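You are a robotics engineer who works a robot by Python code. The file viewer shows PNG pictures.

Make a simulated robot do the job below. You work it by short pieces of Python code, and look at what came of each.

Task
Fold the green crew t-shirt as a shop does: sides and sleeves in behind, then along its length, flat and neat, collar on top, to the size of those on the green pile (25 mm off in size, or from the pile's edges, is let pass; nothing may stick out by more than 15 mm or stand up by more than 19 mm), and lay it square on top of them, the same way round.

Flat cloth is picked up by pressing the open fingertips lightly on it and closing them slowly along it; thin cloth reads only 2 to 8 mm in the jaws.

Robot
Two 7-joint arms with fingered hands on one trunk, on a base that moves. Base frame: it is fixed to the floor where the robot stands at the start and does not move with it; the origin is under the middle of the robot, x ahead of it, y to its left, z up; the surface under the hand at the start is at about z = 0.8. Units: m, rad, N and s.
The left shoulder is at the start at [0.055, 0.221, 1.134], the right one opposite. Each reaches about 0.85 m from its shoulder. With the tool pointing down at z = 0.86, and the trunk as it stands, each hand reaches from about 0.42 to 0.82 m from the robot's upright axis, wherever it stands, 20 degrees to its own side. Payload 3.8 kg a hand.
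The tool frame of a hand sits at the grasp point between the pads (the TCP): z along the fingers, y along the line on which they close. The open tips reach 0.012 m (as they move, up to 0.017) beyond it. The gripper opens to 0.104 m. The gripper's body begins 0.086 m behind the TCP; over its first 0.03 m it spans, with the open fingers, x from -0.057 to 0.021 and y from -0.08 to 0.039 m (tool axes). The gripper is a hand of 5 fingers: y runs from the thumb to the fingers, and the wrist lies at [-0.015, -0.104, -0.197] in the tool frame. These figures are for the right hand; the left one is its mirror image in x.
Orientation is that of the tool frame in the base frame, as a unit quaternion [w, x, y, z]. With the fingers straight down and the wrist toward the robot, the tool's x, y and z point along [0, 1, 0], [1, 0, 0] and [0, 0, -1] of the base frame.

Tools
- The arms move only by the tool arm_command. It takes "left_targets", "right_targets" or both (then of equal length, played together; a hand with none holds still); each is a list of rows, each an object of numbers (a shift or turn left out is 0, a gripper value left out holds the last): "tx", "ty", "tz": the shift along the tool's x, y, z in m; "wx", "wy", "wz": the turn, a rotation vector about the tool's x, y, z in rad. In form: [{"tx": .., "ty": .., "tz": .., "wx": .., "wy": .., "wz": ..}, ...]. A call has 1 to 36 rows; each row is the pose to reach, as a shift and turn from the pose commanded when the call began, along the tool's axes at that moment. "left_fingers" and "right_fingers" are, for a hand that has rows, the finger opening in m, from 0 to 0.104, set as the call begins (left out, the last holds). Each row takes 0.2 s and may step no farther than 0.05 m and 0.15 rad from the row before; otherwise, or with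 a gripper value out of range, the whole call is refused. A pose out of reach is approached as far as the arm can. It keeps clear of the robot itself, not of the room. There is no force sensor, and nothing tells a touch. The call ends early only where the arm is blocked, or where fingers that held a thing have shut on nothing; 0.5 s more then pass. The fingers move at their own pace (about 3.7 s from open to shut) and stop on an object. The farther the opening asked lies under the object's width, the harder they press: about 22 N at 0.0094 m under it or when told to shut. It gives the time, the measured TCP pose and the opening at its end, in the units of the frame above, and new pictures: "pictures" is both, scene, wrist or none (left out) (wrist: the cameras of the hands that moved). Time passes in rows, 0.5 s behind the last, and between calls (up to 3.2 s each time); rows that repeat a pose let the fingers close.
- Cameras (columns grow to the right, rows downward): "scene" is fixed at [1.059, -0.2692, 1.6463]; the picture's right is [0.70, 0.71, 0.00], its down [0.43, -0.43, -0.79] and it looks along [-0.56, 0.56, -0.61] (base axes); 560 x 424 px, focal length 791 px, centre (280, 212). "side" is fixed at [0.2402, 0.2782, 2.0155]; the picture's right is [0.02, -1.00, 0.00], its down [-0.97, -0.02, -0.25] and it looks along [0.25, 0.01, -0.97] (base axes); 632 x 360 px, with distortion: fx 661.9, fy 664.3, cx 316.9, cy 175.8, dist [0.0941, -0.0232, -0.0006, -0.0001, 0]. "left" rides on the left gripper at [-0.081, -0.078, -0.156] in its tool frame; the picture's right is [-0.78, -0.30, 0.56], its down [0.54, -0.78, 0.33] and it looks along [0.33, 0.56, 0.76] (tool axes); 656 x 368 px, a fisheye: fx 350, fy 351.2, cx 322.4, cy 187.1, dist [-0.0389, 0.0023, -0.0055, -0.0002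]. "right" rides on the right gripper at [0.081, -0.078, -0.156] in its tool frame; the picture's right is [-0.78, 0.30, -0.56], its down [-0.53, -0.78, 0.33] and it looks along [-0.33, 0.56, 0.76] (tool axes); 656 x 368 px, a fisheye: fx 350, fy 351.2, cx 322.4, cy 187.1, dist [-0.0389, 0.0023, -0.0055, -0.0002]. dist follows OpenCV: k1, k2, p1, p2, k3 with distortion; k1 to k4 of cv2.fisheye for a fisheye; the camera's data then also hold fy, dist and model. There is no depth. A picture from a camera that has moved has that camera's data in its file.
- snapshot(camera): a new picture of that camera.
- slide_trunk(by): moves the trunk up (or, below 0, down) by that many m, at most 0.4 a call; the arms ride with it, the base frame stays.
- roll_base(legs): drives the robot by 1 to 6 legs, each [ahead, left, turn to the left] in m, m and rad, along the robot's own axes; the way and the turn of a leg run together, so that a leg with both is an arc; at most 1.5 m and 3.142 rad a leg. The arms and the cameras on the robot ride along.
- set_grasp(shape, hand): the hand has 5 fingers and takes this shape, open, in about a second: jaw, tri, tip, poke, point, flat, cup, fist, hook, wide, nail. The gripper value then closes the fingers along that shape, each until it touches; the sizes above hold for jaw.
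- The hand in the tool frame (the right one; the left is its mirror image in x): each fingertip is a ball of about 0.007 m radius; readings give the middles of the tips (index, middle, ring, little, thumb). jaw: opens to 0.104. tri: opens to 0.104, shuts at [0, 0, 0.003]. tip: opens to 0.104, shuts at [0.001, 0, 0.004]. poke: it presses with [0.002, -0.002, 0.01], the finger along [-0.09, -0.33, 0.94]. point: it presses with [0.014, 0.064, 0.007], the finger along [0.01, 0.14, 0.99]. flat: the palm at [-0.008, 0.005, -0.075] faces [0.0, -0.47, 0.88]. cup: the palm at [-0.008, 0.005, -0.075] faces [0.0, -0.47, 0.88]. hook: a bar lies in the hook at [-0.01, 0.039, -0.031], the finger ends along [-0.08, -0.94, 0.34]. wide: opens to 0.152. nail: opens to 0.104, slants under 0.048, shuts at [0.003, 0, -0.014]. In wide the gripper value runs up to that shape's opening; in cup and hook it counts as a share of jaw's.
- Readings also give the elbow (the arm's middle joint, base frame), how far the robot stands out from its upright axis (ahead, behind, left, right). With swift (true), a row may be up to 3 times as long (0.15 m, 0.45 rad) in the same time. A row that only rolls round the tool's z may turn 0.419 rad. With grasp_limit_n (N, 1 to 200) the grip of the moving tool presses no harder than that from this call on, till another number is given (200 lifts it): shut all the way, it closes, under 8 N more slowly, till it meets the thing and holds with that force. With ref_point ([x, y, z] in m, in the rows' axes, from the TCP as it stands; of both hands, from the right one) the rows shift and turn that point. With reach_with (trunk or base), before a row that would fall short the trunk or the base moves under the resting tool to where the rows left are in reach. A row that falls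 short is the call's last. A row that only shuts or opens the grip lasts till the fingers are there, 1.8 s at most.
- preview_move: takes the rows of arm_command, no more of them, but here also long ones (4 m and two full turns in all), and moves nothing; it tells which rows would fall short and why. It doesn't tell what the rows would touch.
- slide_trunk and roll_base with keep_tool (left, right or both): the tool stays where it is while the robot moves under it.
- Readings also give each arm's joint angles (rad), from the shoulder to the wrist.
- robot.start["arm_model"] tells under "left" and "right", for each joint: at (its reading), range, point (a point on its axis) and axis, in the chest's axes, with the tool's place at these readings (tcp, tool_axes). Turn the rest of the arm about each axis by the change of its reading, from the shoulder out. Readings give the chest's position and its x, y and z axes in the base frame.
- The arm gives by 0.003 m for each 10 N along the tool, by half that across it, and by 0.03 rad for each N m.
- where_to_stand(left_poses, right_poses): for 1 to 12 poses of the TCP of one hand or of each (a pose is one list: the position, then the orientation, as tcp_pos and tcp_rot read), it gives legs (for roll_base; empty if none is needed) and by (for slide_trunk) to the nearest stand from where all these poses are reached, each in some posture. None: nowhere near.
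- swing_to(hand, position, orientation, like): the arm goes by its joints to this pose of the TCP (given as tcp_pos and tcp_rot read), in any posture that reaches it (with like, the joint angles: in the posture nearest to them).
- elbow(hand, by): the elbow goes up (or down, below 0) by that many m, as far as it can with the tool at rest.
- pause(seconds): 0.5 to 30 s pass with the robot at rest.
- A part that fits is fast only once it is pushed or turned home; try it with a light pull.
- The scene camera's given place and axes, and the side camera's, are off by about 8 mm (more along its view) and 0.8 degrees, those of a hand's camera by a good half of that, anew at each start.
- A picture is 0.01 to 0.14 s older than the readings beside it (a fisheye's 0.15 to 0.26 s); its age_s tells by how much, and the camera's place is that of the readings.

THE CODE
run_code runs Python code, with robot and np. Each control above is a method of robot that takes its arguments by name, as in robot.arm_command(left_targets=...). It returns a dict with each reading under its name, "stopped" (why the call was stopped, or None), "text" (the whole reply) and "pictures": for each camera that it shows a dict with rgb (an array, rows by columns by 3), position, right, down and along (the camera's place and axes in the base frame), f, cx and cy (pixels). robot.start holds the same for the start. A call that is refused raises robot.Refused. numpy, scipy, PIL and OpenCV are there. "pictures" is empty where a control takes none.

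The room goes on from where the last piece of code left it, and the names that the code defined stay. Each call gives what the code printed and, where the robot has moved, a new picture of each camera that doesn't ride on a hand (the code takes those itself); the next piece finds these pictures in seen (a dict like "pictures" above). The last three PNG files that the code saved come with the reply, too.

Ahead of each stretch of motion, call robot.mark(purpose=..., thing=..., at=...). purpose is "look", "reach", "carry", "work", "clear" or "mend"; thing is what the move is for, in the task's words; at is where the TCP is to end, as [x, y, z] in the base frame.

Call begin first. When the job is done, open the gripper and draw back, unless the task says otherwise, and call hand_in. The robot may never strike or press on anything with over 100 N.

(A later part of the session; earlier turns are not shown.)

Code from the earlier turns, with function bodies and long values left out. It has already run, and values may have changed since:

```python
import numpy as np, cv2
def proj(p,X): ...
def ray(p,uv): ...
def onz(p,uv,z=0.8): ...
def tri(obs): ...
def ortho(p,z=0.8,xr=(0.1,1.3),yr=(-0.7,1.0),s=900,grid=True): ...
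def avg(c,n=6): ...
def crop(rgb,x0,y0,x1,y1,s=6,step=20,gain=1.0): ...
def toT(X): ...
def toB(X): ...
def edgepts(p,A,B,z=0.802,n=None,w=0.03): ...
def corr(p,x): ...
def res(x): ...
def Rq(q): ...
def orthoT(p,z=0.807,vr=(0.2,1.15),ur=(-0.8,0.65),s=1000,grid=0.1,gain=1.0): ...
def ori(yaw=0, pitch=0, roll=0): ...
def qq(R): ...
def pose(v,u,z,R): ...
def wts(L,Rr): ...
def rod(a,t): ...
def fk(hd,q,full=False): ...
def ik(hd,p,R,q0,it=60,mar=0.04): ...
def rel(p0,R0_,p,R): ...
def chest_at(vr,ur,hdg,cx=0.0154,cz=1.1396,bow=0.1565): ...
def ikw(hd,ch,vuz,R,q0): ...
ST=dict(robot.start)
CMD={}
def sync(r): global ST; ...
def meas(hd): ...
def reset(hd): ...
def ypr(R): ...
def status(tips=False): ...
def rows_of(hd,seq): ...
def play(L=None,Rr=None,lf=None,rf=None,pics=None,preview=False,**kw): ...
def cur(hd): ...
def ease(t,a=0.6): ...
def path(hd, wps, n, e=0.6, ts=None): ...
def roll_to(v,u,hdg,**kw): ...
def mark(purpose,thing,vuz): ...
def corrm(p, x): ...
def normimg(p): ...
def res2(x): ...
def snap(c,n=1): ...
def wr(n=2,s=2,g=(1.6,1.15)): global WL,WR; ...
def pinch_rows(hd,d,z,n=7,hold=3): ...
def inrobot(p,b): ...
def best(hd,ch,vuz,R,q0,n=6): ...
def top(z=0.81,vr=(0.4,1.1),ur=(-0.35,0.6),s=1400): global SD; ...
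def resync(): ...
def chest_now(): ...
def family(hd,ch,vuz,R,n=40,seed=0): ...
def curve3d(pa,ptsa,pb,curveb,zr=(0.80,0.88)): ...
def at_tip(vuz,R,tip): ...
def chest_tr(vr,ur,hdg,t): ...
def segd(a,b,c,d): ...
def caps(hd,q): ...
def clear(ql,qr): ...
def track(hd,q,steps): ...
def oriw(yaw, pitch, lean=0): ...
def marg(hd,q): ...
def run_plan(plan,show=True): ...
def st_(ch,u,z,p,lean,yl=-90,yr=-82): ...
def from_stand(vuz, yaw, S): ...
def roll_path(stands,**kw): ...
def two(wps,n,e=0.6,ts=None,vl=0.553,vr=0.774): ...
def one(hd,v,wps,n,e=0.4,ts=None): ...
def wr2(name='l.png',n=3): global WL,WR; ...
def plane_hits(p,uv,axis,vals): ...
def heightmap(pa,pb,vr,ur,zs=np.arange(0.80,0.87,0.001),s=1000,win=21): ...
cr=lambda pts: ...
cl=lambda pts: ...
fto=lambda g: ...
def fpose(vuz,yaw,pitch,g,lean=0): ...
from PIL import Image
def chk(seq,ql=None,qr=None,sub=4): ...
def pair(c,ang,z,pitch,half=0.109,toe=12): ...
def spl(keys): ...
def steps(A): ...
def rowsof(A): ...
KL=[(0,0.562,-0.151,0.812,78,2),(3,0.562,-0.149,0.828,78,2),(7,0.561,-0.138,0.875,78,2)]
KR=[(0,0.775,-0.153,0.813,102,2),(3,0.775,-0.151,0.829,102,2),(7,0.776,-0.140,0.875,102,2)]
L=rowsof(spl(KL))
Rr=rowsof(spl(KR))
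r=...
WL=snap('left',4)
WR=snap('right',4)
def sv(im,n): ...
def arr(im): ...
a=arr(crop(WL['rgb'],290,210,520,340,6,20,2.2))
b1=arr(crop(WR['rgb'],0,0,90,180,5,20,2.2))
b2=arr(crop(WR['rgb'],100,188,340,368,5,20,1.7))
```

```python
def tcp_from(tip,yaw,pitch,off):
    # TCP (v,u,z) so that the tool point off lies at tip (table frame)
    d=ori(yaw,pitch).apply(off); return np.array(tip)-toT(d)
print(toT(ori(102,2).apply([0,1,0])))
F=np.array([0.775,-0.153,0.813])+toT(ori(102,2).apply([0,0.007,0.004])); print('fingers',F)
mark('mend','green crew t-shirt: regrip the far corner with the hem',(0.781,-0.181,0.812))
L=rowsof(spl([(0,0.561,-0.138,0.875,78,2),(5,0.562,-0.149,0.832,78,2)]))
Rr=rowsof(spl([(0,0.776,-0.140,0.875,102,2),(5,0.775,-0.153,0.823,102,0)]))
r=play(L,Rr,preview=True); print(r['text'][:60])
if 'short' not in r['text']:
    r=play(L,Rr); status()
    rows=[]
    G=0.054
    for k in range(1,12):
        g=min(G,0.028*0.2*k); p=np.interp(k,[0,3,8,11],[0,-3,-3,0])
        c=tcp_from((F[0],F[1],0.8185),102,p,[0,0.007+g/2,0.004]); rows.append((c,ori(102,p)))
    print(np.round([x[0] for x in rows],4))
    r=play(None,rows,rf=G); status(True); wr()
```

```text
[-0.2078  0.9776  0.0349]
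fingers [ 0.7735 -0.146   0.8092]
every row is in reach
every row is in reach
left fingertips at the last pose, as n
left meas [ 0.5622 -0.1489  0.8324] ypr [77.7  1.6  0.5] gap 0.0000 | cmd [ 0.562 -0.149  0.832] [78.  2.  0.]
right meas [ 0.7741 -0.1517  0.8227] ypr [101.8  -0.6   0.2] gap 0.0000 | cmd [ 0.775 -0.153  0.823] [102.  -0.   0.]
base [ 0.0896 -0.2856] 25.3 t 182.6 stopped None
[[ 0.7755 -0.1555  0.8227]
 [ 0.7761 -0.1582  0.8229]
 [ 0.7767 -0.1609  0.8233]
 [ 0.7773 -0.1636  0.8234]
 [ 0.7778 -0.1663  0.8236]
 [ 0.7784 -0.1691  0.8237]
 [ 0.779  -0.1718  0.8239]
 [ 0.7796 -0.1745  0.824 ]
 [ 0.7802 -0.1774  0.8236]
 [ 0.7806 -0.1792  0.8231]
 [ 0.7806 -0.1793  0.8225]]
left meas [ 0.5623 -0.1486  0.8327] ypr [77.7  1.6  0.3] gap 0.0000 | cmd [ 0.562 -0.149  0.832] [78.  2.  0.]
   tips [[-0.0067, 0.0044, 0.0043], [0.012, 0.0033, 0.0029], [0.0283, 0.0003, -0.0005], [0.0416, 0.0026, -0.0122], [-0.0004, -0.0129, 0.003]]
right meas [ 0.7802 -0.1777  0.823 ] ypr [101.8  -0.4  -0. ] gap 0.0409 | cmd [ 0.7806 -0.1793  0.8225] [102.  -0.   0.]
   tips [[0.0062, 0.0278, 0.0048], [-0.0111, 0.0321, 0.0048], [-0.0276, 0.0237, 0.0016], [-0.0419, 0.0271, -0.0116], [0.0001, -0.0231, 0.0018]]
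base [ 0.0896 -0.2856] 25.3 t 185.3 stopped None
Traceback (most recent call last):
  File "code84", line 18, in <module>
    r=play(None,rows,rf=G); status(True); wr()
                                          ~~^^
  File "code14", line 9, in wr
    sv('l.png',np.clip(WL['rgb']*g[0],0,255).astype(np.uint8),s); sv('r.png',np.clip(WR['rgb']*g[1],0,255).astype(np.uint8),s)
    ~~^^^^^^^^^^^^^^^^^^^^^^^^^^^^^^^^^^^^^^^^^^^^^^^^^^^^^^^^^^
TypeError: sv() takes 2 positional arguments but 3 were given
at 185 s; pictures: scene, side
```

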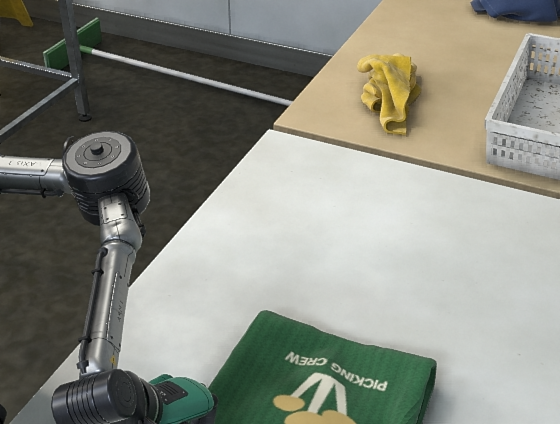

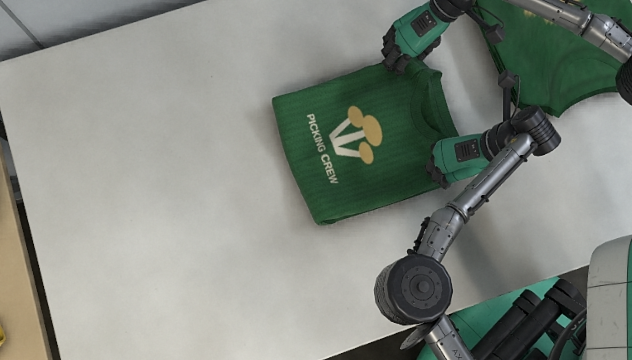

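```python
import cv2
def sv(name,im,s=1):
    im=im if isinstance(im,np.ndarray) else np.array(im)
    im=np.clip(im,0,255).astype(np.uint8)
    if s!=1: im=cv2.resize(im,None,fx=s,fy=s,interpolation=cv2.INTER_CUBIC)
    Image.fromarray(im).save(name)
wr()
r=robot.snapshot(camera='right'); print({k:r[k] for k in r if 'right_f' in k or 'time' in k})
b1=arr(crop(WR['rgb'],160,168,400,368,4,20,1.6)); b2=arr(crop(WL['rgb'],520,0,656,200,4,20,2.0)); sv('a.png',np.hstack([b1,b2]))
```

```text
{}
at 185 s; pictures: l.png, r.png, a.png
```

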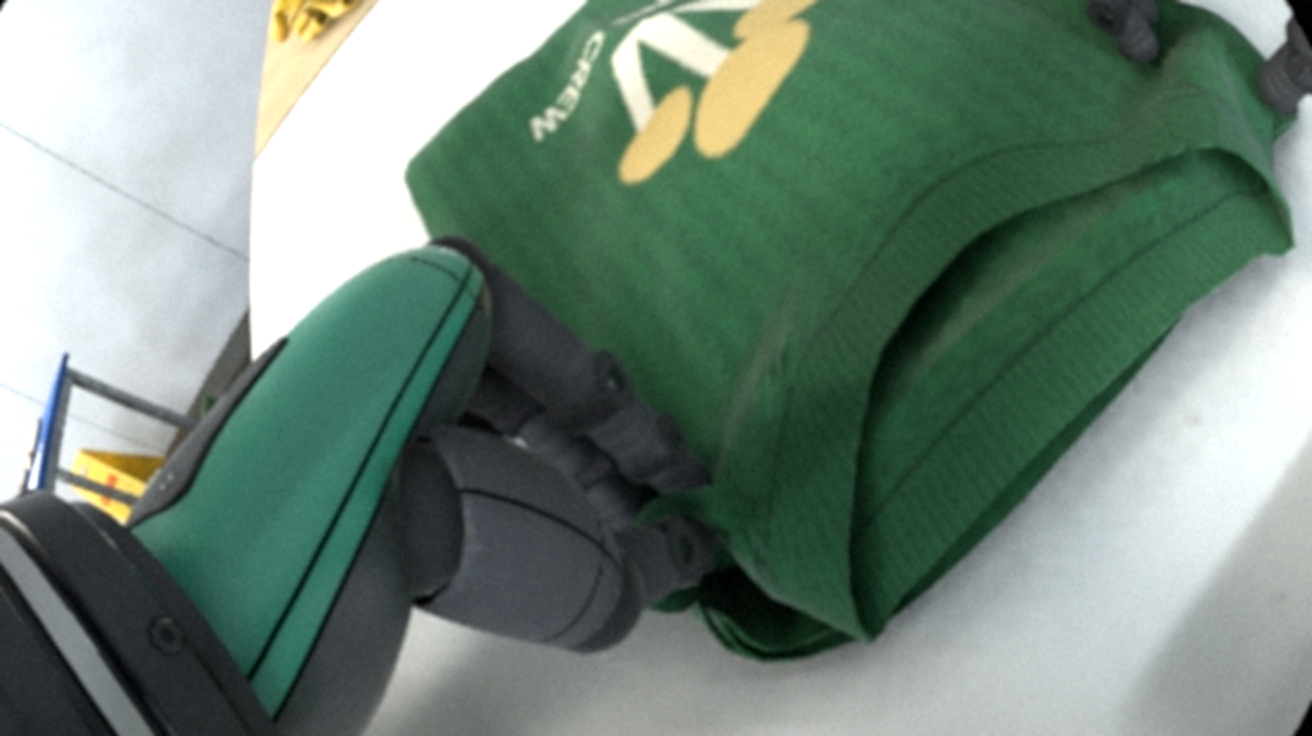

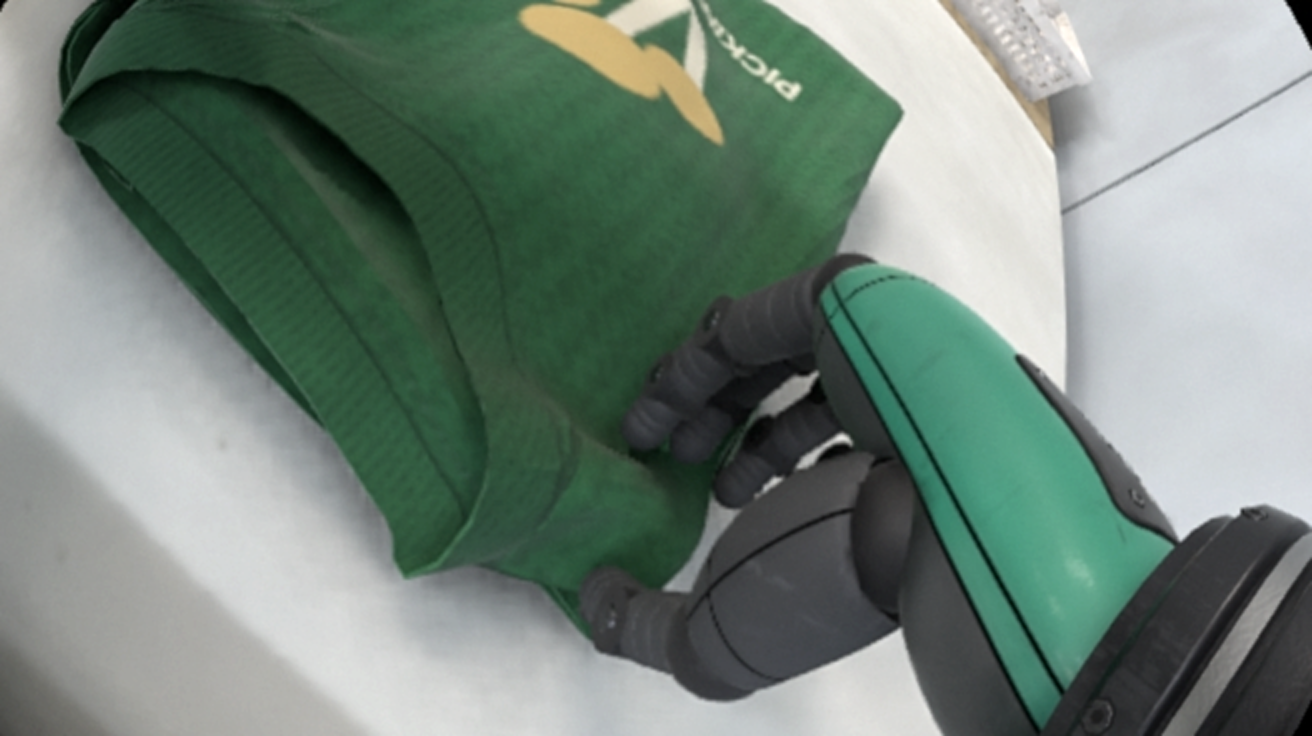

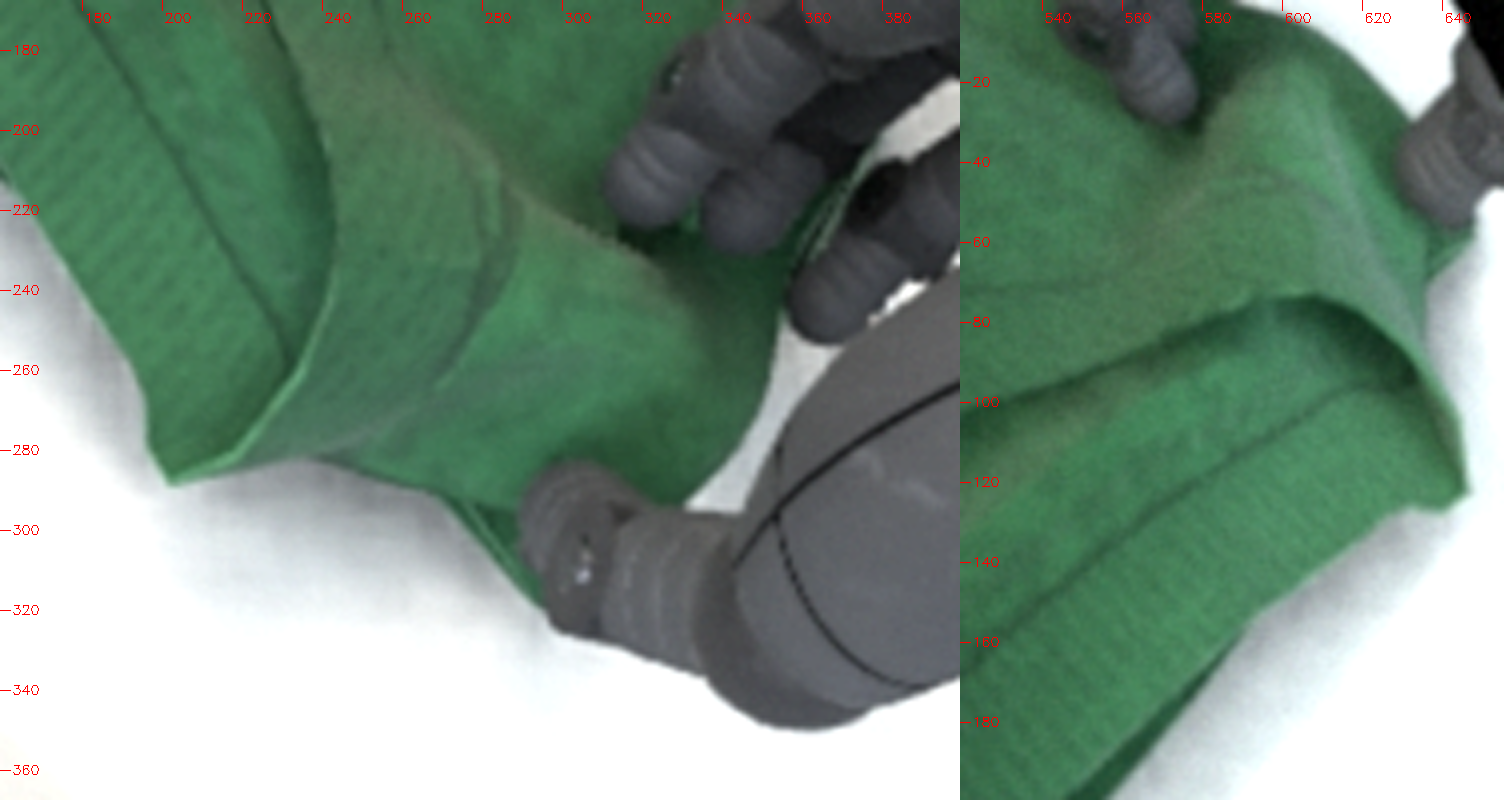

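```python
for px in ((270,292),(283,307),(295,321)):
    print(px,np.round(toT(onz(WR,px,0.804)),4),np.round(toT(onz(WR,px,0.810)),4))
print('shoulder edge',np.round(toT(onz(WR,(285,294),0.815)),4))
G=0.046
hem_u=toT(onz(WR,(295,321),0.806))[0][1]; print(hem_u)
c=tcp_from((0.786,hem_u+0.001-0.0016,0.8045),102,7,[0,-0.031,0.0035]); print(c, 'fingers',c+toT(ori(102,7).apply([0,0.030,0.004])))
mid=(CMD['right'][0]+c)/2 if isinstance(CMD['right'],(tuple,list)) else None
print(CMD['right'][0])
```

```text
(270, 292) [[ 0.7748 -0.2041  0.804 ]] [[ 0.7728 -0.2063  0.81  ]]
(283, 307) [[ 0.786  -0.2063  0.804 ]] [[ 0.7836 -0.2083  0.81  ]]
(295, 321) [[ 0.7967 -0.2085  0.804 ]] [[ 0.794  -0.2105  0.81  ]]
shoulder edge [[ 0.7787 -0.2036  0.815 ]]
-0.20916792109130686
[ 0.7797 -0.1801  0.8118] fingers [ 0.7734 -0.1505  0.8114]
[0.7938 0.1068 0.8225]
at 185 s; pictures: none, as the robot has not moved
```

```python
c=tcp_from((0.786,-0.2075,0.8055),102,7,[0,-0.031,0.0035])
Rr=path('right',[(c,ori(102,7))],4)
r=play(None,Rr,rf=0.046); status(True); wr()
b1=arr(crop(WR['rgb'],160,168,400,368,4,20,1.6)); b2=arr(crop(WL['rgb'],520,0,656,200,4,20,2.0)); sv('a.png',np.hstack([b1,b2]))
```

```text
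left meas [ 0.5621 -0.149   0.833 ] ypr [77.7  1.6  0.3] gap 0.0000 | cmd [ 0.562 -0.149  0.832] [78.  2.  0.]
   tips [[-0.0067, 0.0044, 0.0043], [0.012, 0.0033, 0.0029], [0.0283, 0.0003, -0.0005], [0.0416, 0.0026, -0.0122], [-0.0007, -0.0126, 0.003]]
right meas [ 0.7793 -0.1765  0.8153] ypr [101.9   6.6  -0.3] gap 0.0465 | cmd [ 0.7797 -0.1778  0.8128] [102.   7.   0.]
   tips [[0.0062, 0.0295, 0.0041], [-0.0109, 0.0311, 0.004], [-0.0277, 0.0314, 0.0012], [-0.0417, 0.0321, -0.0114], [-0.0007, -0.0304, 0.0033]]
base [ 0.0896 -0.2856] 25.3 t 186.4 stopped None
at 187 s; pictures: scene, side, l.png, r.png, a.png
```

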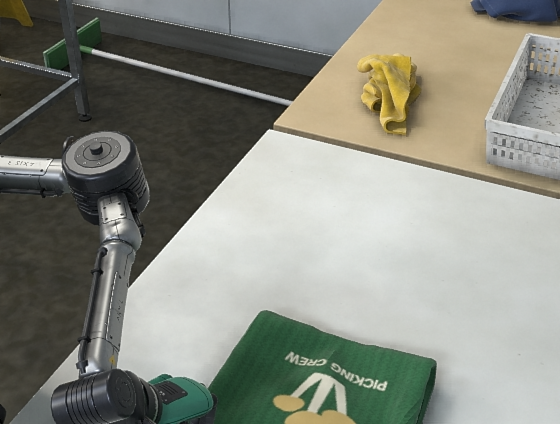

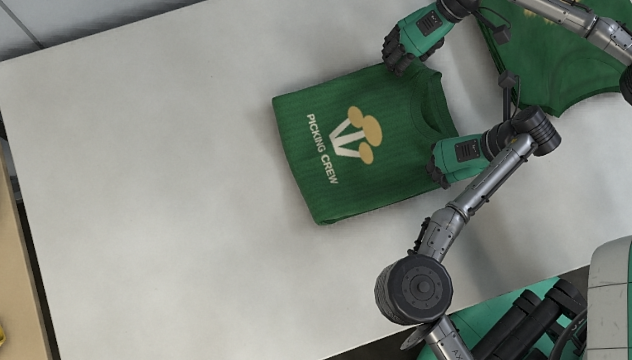

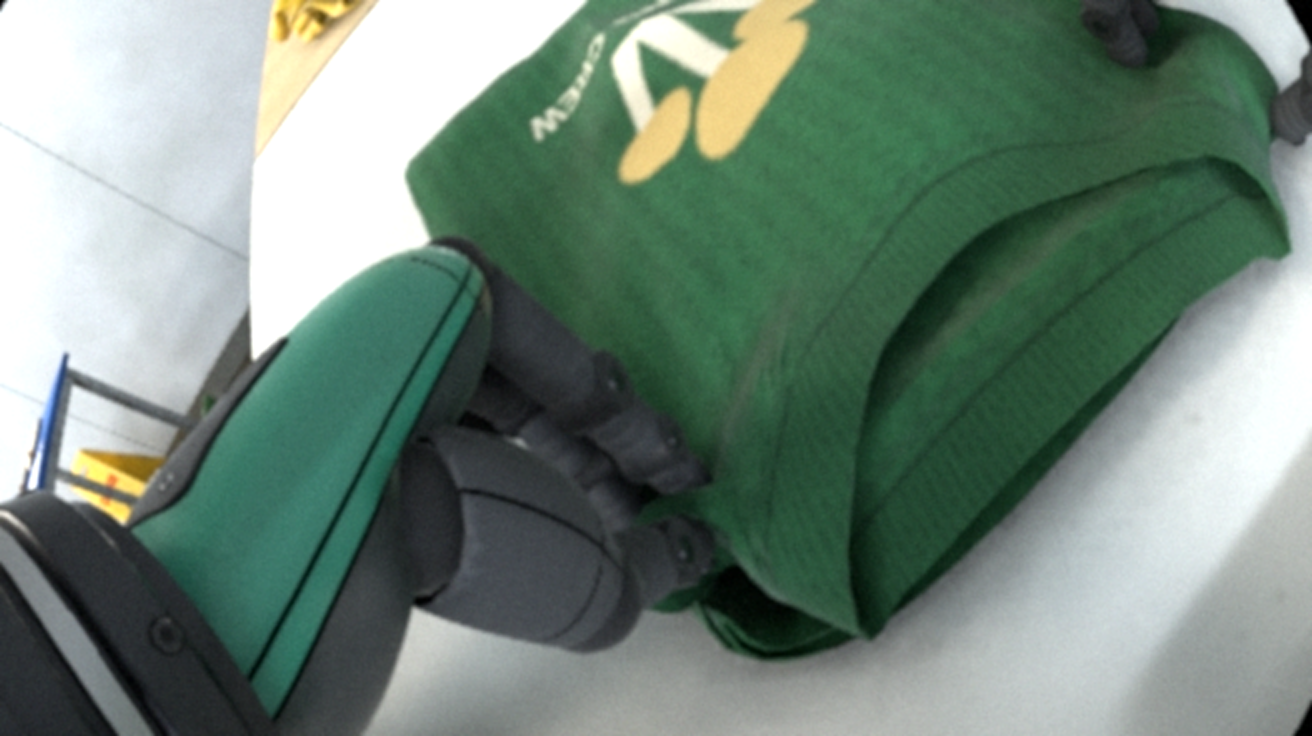

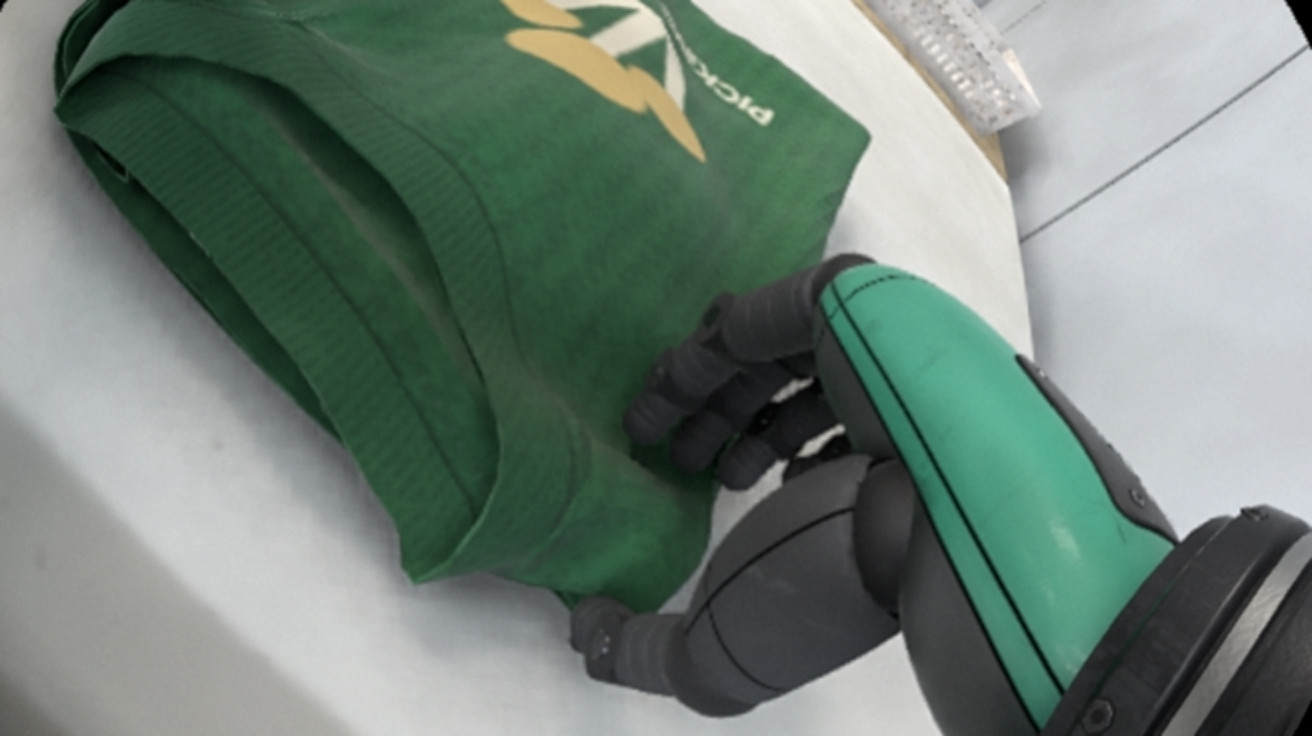

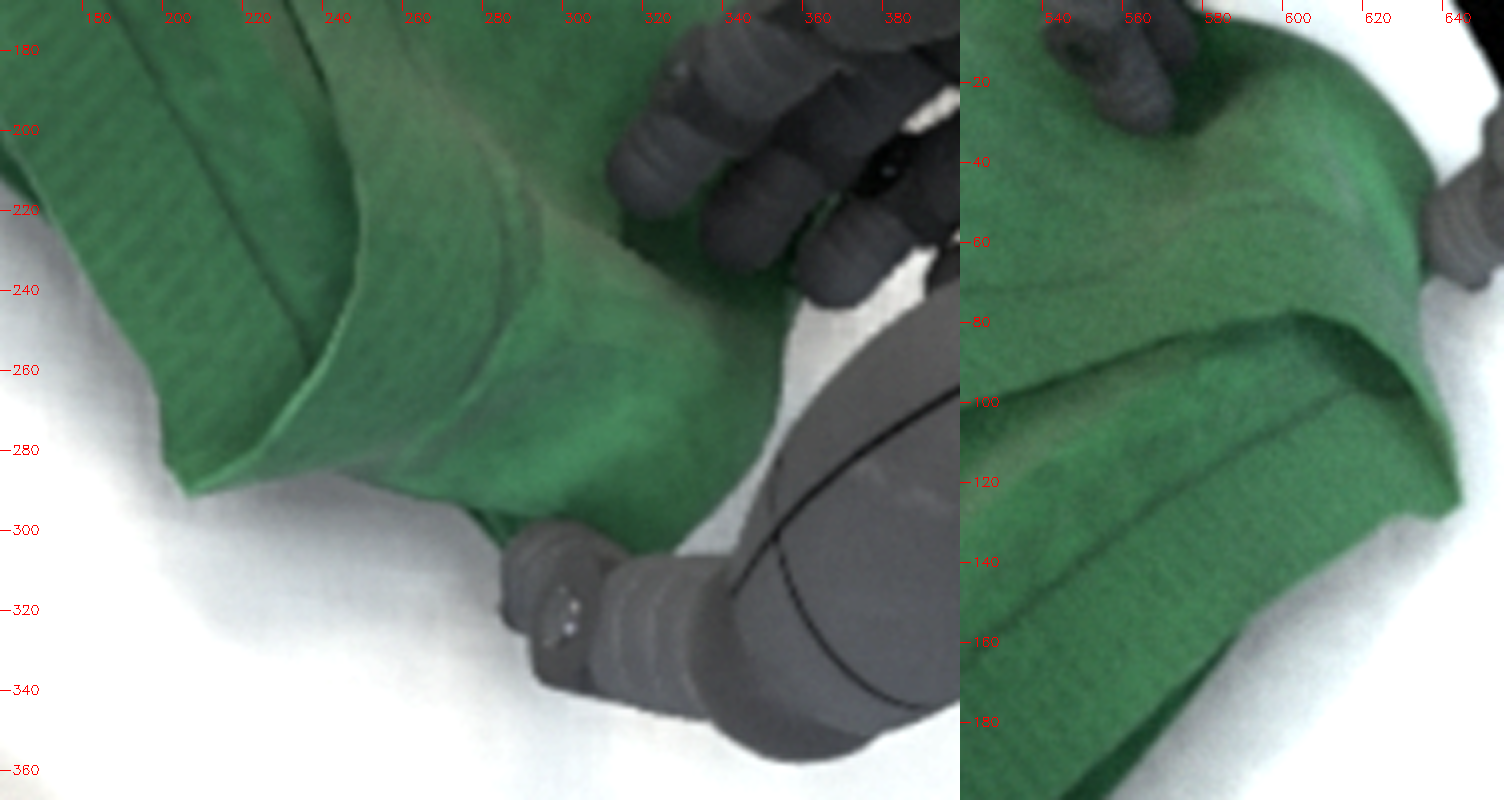

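```python
Fv=np.array(toT(CMD['right'][0]))+toT(ori(102,7).apply([0,0.030,0.004])); print(Fv)
rows=[]
for k in range(1,12):
    g=max(0.002,0.046-0.0056*k); p=np.interp(g,[0.002,0.02,0.046],[17,10.5,7])
    c=tcp_from((Fv[0],Fv[1],0),102,p,[0,0.007+g/2,0.004])
    th=toT(ori(102,p).apply([0,-0.008-g/2,0.0035])); c[2]=0.8045-th[2]
    rows.append((c,ori(102,p)))
print(np.round([x[0] for x in rows],4))
r=play(None,rows,rf=0.0); status(True); wr2('a.png')
c=rows[-1][0]
KL=[(0,0.562,-0.149,0.832,78,2),(3,0.562,-0.148,0.838,78,2),(7,0.561,-0.136,0.885,77,2)]
KR=[(0,c[0],c[1],c[2],102,17),(3,c[0],c[1]+0.001,0.828,102,14),(7,0.776,-0.140,0.885,101,8)]
L=rowsof(spl(KL)); Rr=rowsof(spl(KR))
r=play(L,Rr,preview=True); print(r['text'][:300])
if 'short' not in r['text']:
    mark('carry','folded green crew t-shirt',(0.561,-0.136,0.885))
    r=play(L,Rr); status(True); print(ST['left_joint angles'],ST['right_joint angles'])
wr()
```

```text
[ 0.7734 -0.1482  0.8124]
[[ 0.7791 -0.1751  0.8118]
 [ 0.7785 -0.1724  0.8117]
 [ 0.778  -0.1697  0.8116]
 [ 0.7774 -0.167   0.8114]
 [ 0.7768 -0.1643  0.8112]
 [ 0.7763 -0.1617  0.8112]
 [ 0.7757 -0.1591  0.8109]
 [ 0.7752 -0.1568  0.8105]
 [ 0.7752 -0.1568  0.8105]
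 [ 0.7752 -0.1568  0.8105]
 [ 0.7752 -0.1568  0.8105]]
left meas [ 0.5616 -0.1489  0.8333] ypr [77.7  1.6  0.3] gap 0.0000 | cmd [ 0.562 -0.149  0.832] [78.  2.  0.]
   tips [[-0.0067, 0.0044, 0.0043], [0.012, 0.0033, 0.0029], [0.0283, 0.0003, -0.0005], [0.0416, 0.0026, -0.0122], [-0.0007, -0.0126, 0.003]]
right meas [ 0.7739 -0.1548  0.8163] ypr [101.8  17.   -0.1] gap 0.0040 | cmd [ 0.7752 -0.1568  0.8105] [102.  17.   0.]
   tips [[0.008, 0.0089, 0.0039], [-0.011, 0.0087, 0.005], [-0.0279, 0.0018, 0.0015], [-0.0424, 0.0026, -0.0123], [0.0026, -0.0133, 0.0013]]
base [ 0.0896 -0.2856] 25.3 t 189.4 stopped None
every row is in reach
every row is in reach
left fingertips at the last pose, as now bent (base frame): [[0.581, 0.076, 0.88], [0.562, 0.072, 0.883], [0.547, 0.067, 0.886], [0.533, 0.067, 0.898], [0.577, 0.059, 0.882]]
right fingertips at the last pose, as now bent (base frame): [[0.761, 0.144, 0.88], [0.78, 0.157, 0.879
left meas [ 0.5628 -0.1354  0.8862] ypr [77.   1.6  0.5] gap 0.0000 | cmd [ 0.561 -0.136  0.885] [77.  2.  0.]
   tips [[-0.0067, 0.0044, 0.0043], [0.012, 0.0033, 0.0029], [0.0283, 0.0003, -0.0005], [0.0416, 0.0026, -0.0122], [-0.0007, -0.0126, 0.003]]
right meas [ 0.7752 -0.1388  0.885 ] ypr [100.7   7.5   0. ] gap 0.0000 | cmd [ 0.776 -0.14   0.885] [101.   8.   0.]
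   tips [[0.0066, 0.0081, 0.0049], [-0.0148, 0.0075, 0.006], [-0.0274, -0.0008, 0.0012], [-0.0424, 0.0026, -0.0123], [-0.0002, -0.0121, 0.0032]]
base [ 0.0896 -0.2856] 25.3 t 192.0 stopped None
[2.059, -0.028, -1.663, 1.517, 1.337, -1.993, 2.347] [1.833, 0.581, -1.454, 0.894, 2.171, -1.255, -1.094]
at 192 s; pictures: scene, side, a.png, l.png, r.png
```

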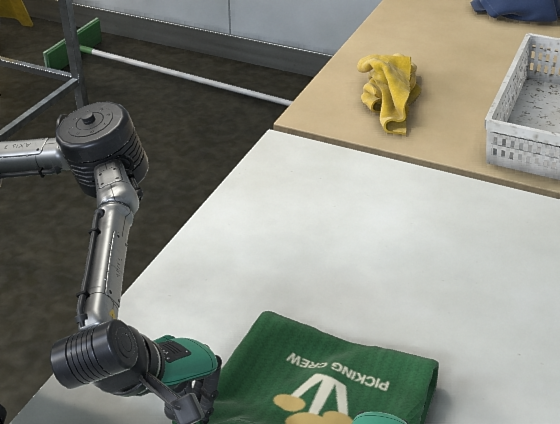

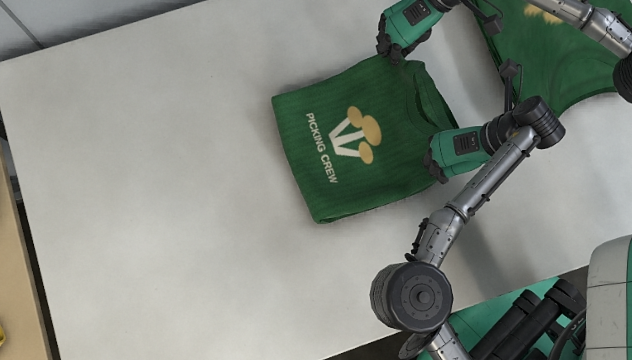

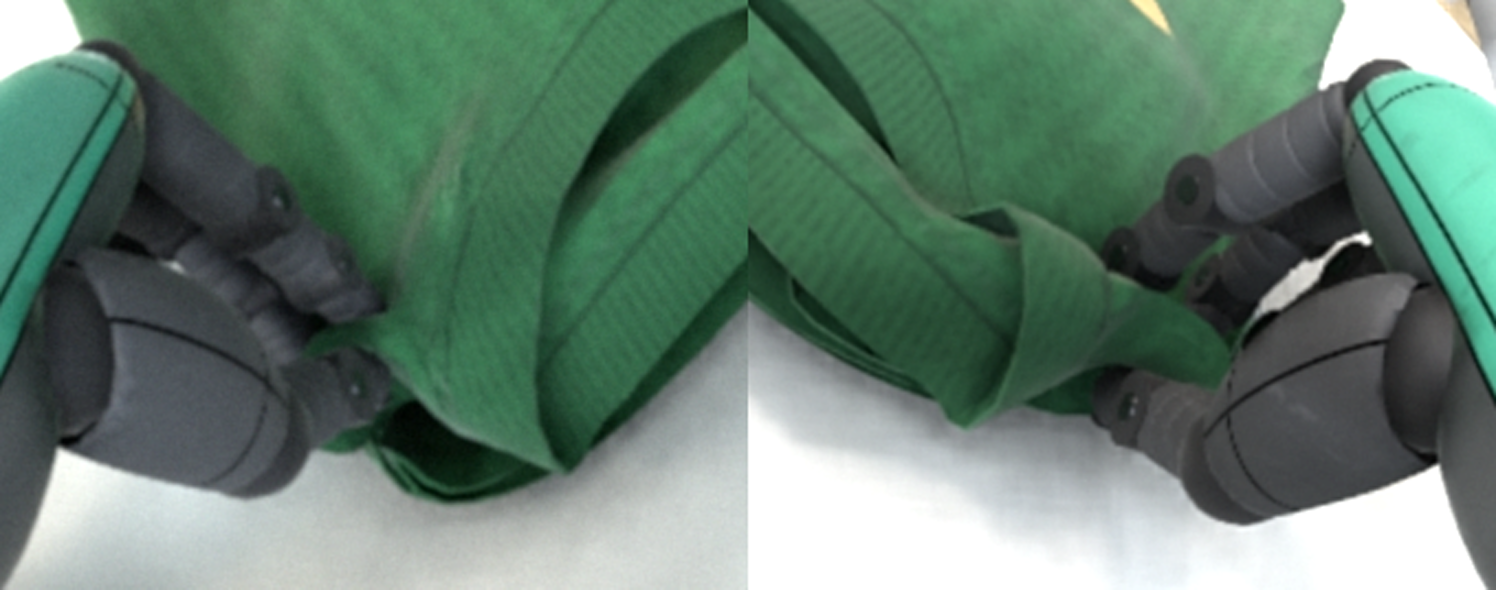

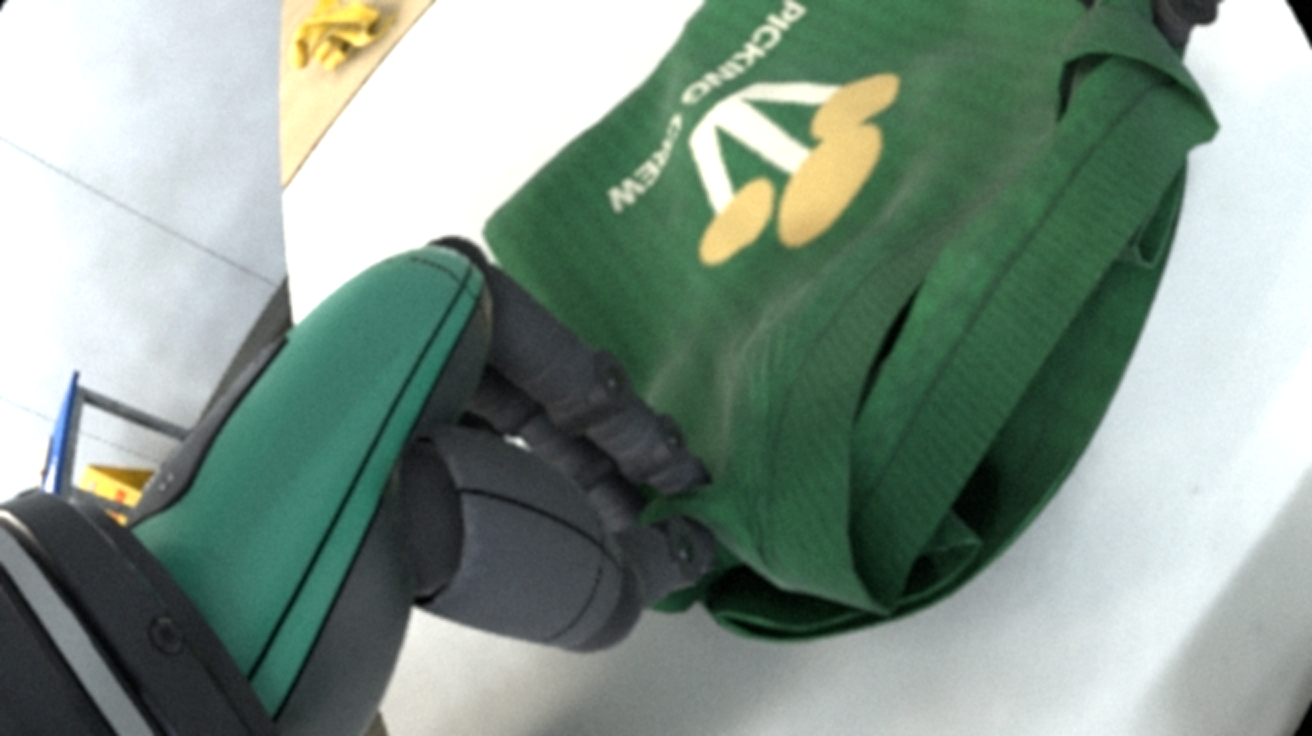

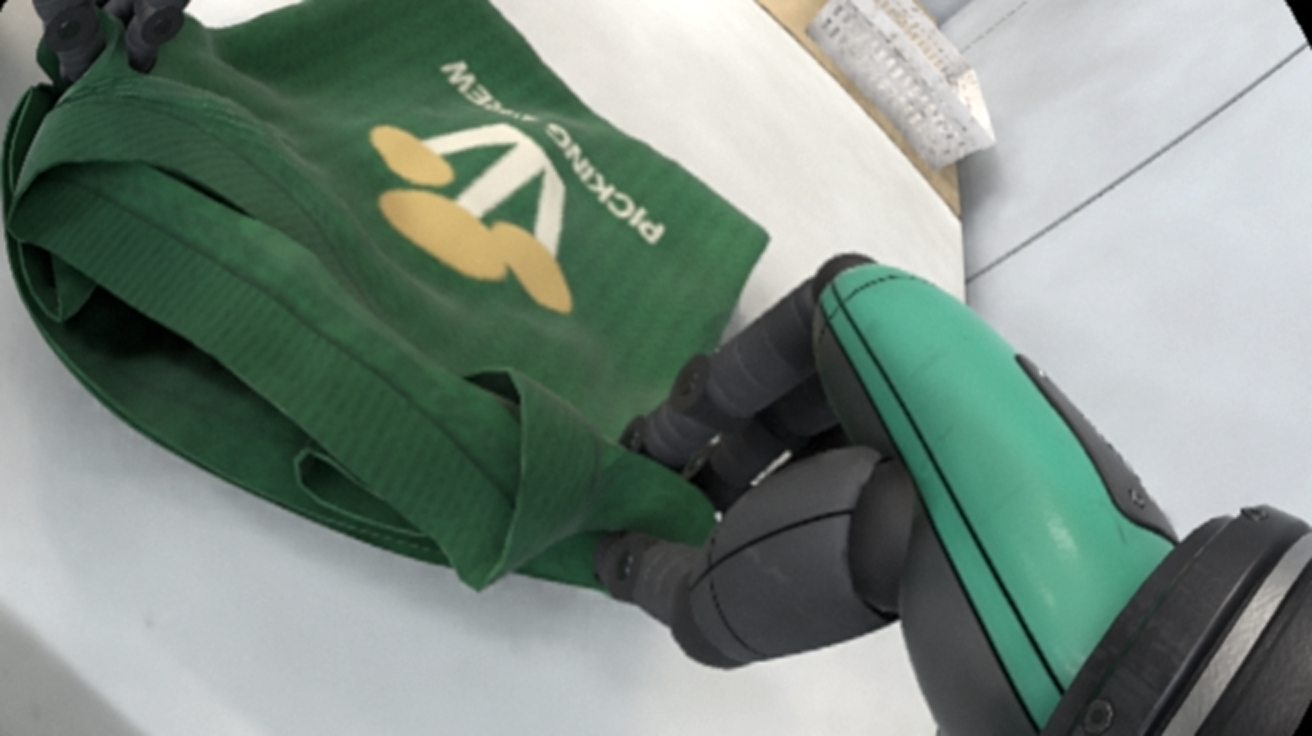

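```python
def pairs(keys):
    # keys: (row, v, u, z, ang, half, toeL, toeR, pitchL, pitchR, dL) ; dL: left hand ahead of right along the packet
    A=spl(keys); Ls=[];Rs=[]
    for v,u,z,ang,half,tl,tr,pl,pr,dl in A:
        a=np.radians(ang); left=np.array([-np.sin(a),np.cos(a)]); fw=np.array([np.cos(a),np.sin(a)])
        l=np.array([v,u])+half*left+dl/2*fw; r_=np.array([v,u])-half*left-dl/2*fw
        Ls.append((l[0],l[1],z,ang-tl,pl)); Rs.append((r_[0],r_[1],z,ang+tr,pr))
    return np.array(Ls),np.array(Rs)
K=[(0,0.6685,-0.138,0.885,90,0.1075,13,11,2,8,0.004),(6,0.668,-0.105,0.97,89,0.108,16,9,4,10,0.003),(12,0.668,-0.07,1.055,85,0.1085,19,8,10,16,0.0)]
AL,AR=pairs(K); print(steps(AL),steps(AR))
L=rowsof(AL); Rr=rowsof(AR)
r=play(L,Rr,preview=True); print(r['text'][:400])
if 'short' not in r['text']:
    mark('carry','folded green crew t-shirt',tuple(AL[-1][:3]))
    r=play(L,Rr); status(True); print(ST['left_joint angles'],ST['right_joint angles'])
    wr()
```

```text
(np.float64(0.033301848328176856), np.float64(0.015957818761135008)) (np.float64(0.02860531418533248), np.float64(0.015117848069536614))
every row is in reach
every row is in reach
left fingertips at the last pose, as now bent (base frame): [[0.556, 0.147, 1.051], [0.537, 0.147, 1.053], [0.521, 0.144, 1.055], [0.507, 0.145, 1.068], [0.549, 0.131, 1.05]]
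right fingertips at the last pose, as now bent (base frame): [[0.743, 0.207, 1.051], [0.763, 0.214, 1.051], [0.777, 0.212, 1.053], [0.792, 0.217, 1.066], [0.757, 0.191, 1.048]]
left meas [ 0.5633 -0.0596  1.0552] ypr [65.6  9.5  0.4] gap 0.0000 | cmd [ 0.5599 -0.0605  1.055 ] [66. 10.  0.]
   tips [[-0.0074, 0.0051, 0.0047], [0.0108, 0.003, 0.0037], [0.0283, 0.0003, -0.0005], [0.0416, 0.0026, -0.0122], [-0.0015, -0.0117, 0.0034]]
right meas [ 0.7752 -0.077   1.0542] ypr [92.9 15.8  0.1] gap 0.0000 | cmd [ 0.7761 -0.0795  1.055 ] [93. 16.  0.]
   tips [[0.0066, 0.0081, 0.0049], [-0.0147, 0.007, 0.0066], [-0.0274, -0.0008, 0.0012], [-0.0424, 0.0026, -0.0123], [-0.0006, -0.0113, 0.0032]]
base [ 0.0896 -0.2856] 25.3 t 196.4 stopped None
[2.585, 0.157, -1.801, 1.578, 1.557, -1.841, 1.932] [2.061, 0.382, -1.356, 0.646, 2.168, -1.316, -0.883]
at 197 s; pictures: scene, side, l.png, r.png
```

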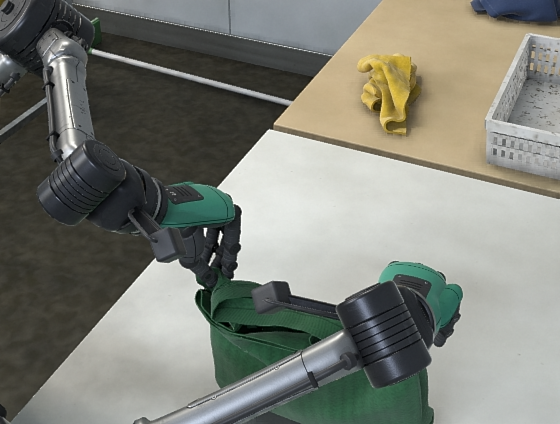

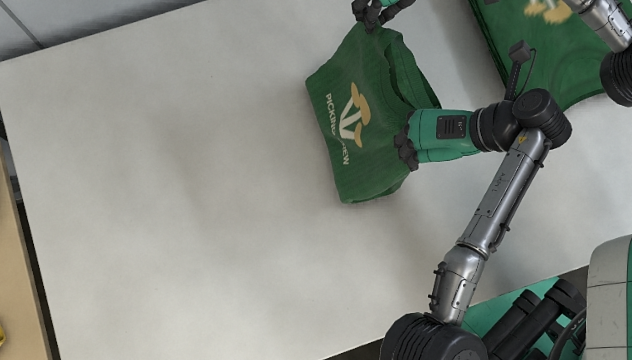

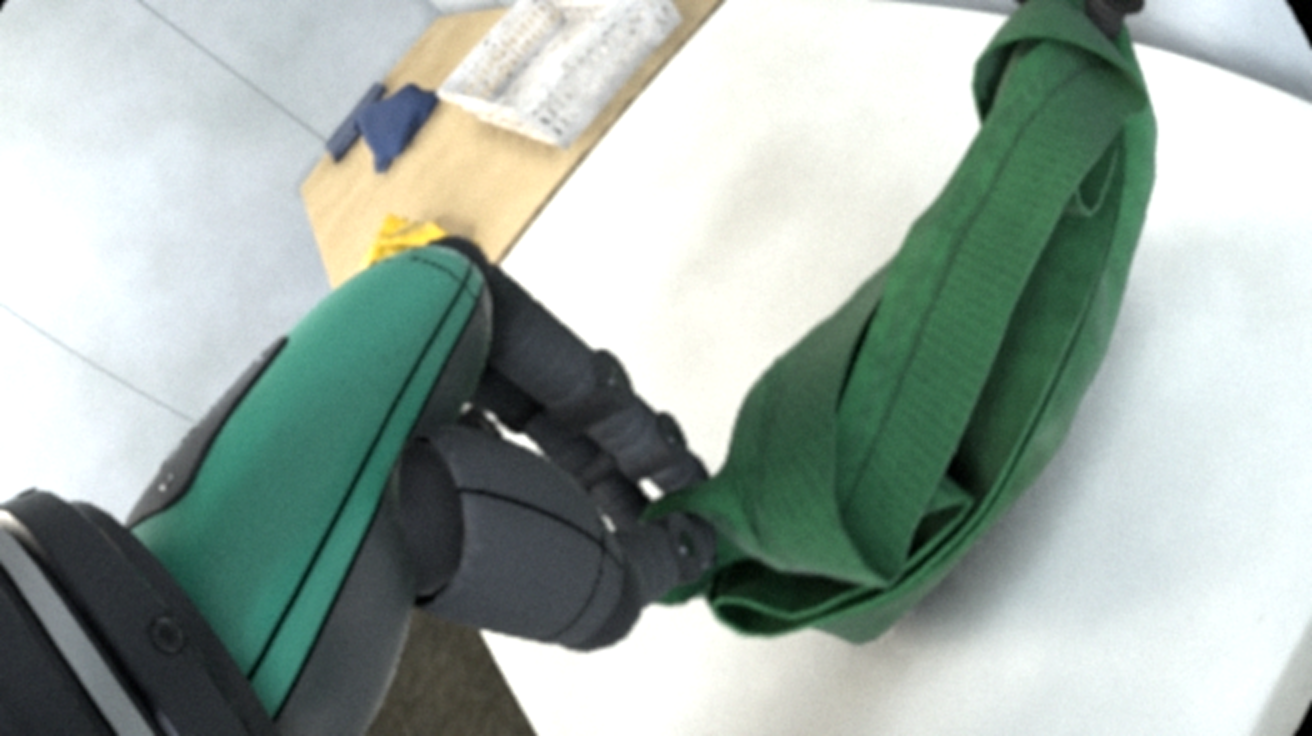

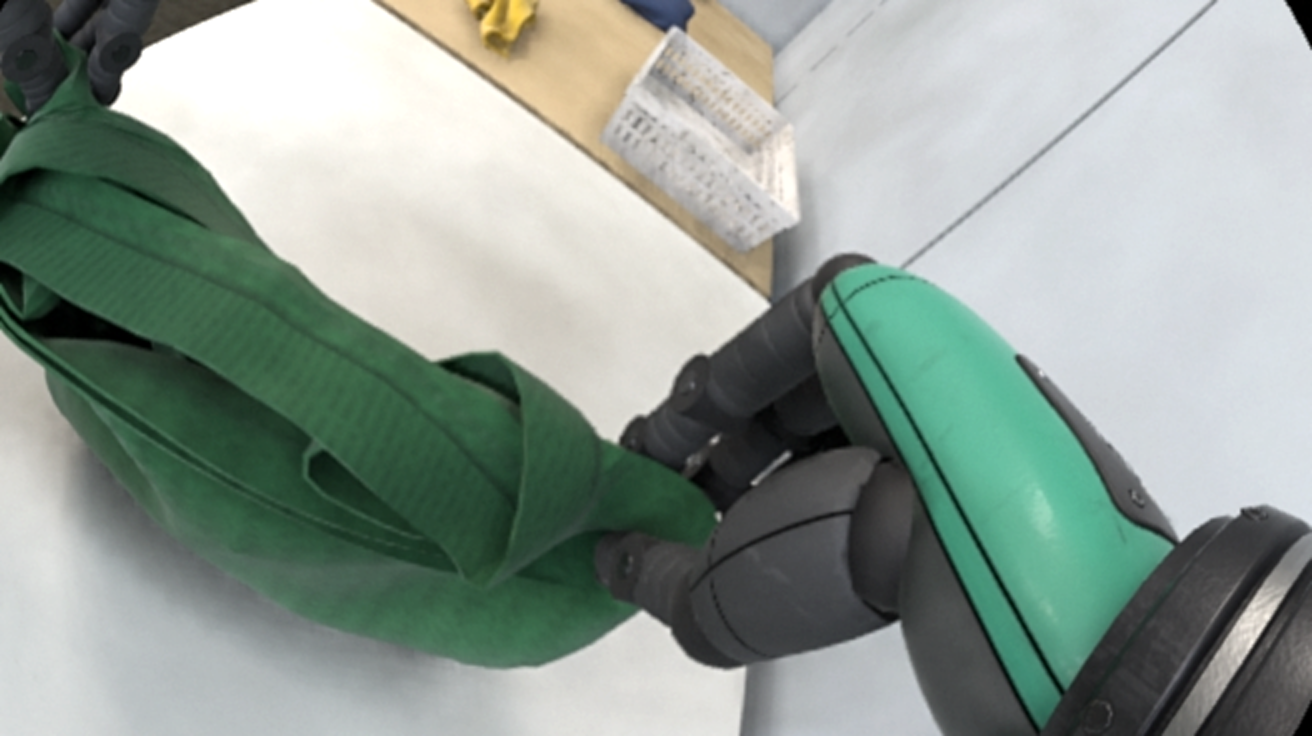

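```python
K=[(0,0.668,-0.07,1.055,85,0.1085,19,8,10,16,0.0),(5,0.675,-0.05,1.125,79,0.1085,19,8,20,24,0.0),(11,0.70,-0.035,1.18,60,0.1085,15,9,33,35,0.0),(20,0.76,-0.005,1.20,31.3,0.1085,12,11,45,45,0.0)]
AL,AR=pairs(K); print(steps(AL),steps(AR))
L=rowsof(AL); Rr=rowsof(AR)
r=play(L,Rr,preview=True); print(r['text'][:400])
if 'short' not in r['text']:
    mark('carry','folded green crew t-shirt',tuple(AL[-1][:3]))
    r=play(L,Rr); status(True); print(ST['left_joint angles'],ST['right_joint angles'])
    wr()
```

```text
(np.float64(0.06158375644869217), np.float64(0.016345678642765146)) (np.float64(0.06815133030854525), np.float64(0.015324599862713712))
every row is in reach
every row is in reach
left fingertips at the last pose, as now bent (base frame): [[0.643, 0.331, 1.198], [0.63, 0.344, 1.197], [0.616, 0.354, 1.198], [0.601, 0.36, 1.208], [0.63, 0.327, 1.188]]
right fingertips at the last pose, as now bent (base frame): [[0.794, 0.21, 1.201], [0.814, 0.2, 1.2], [0.821, 0.187, 1.199], [0.83, 0.173, 1.209], [0.795, 0.193, 1.189]]
left meas [0.7097 0.0887 1.1983] ypr [19.  44.5 -0.1] gap 0.0000 | cmd [0.7036 0.0877 1.2   ] [19.3 45.   0. ]
   tips [[-0.0074, 0.0051, 0.0047], [0.0117, 0.0033, 0.0031], [0.0283, 0.0003, -0.0005], [0.0416, 0.0026, -0.0122], [-0.0035, -0.0107, 0.003]]
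right meas [ 0.8154 -0.0943  1.199 ] ypr [42.5 44.7 -0.6] gap 0.0000 | cmd [ 0.8164 -0.0977  1.2   ] [42.3 45.  -0. ]
   tips [[0.009, 0.0046, 0.0045], [-0.0056, 0.0089, 0.0082], [-0.0274, -0.0008, 0.0012], [-0.0424, 0.0026, -0.0123], [-0.0006, -0.0113, 0.0032]]
base [ 0.0896 -0.2856] 25.3 t 201.5 stopped None
[2.478, 0.576, -1.77, 1.513, 0.873, -0.887, 1.201] [2.477, 0.728, -1.819, 1.436, 1.18, -0.56, 0.803]
at 202 s; pictures: scene, side, l.png, r.png
```

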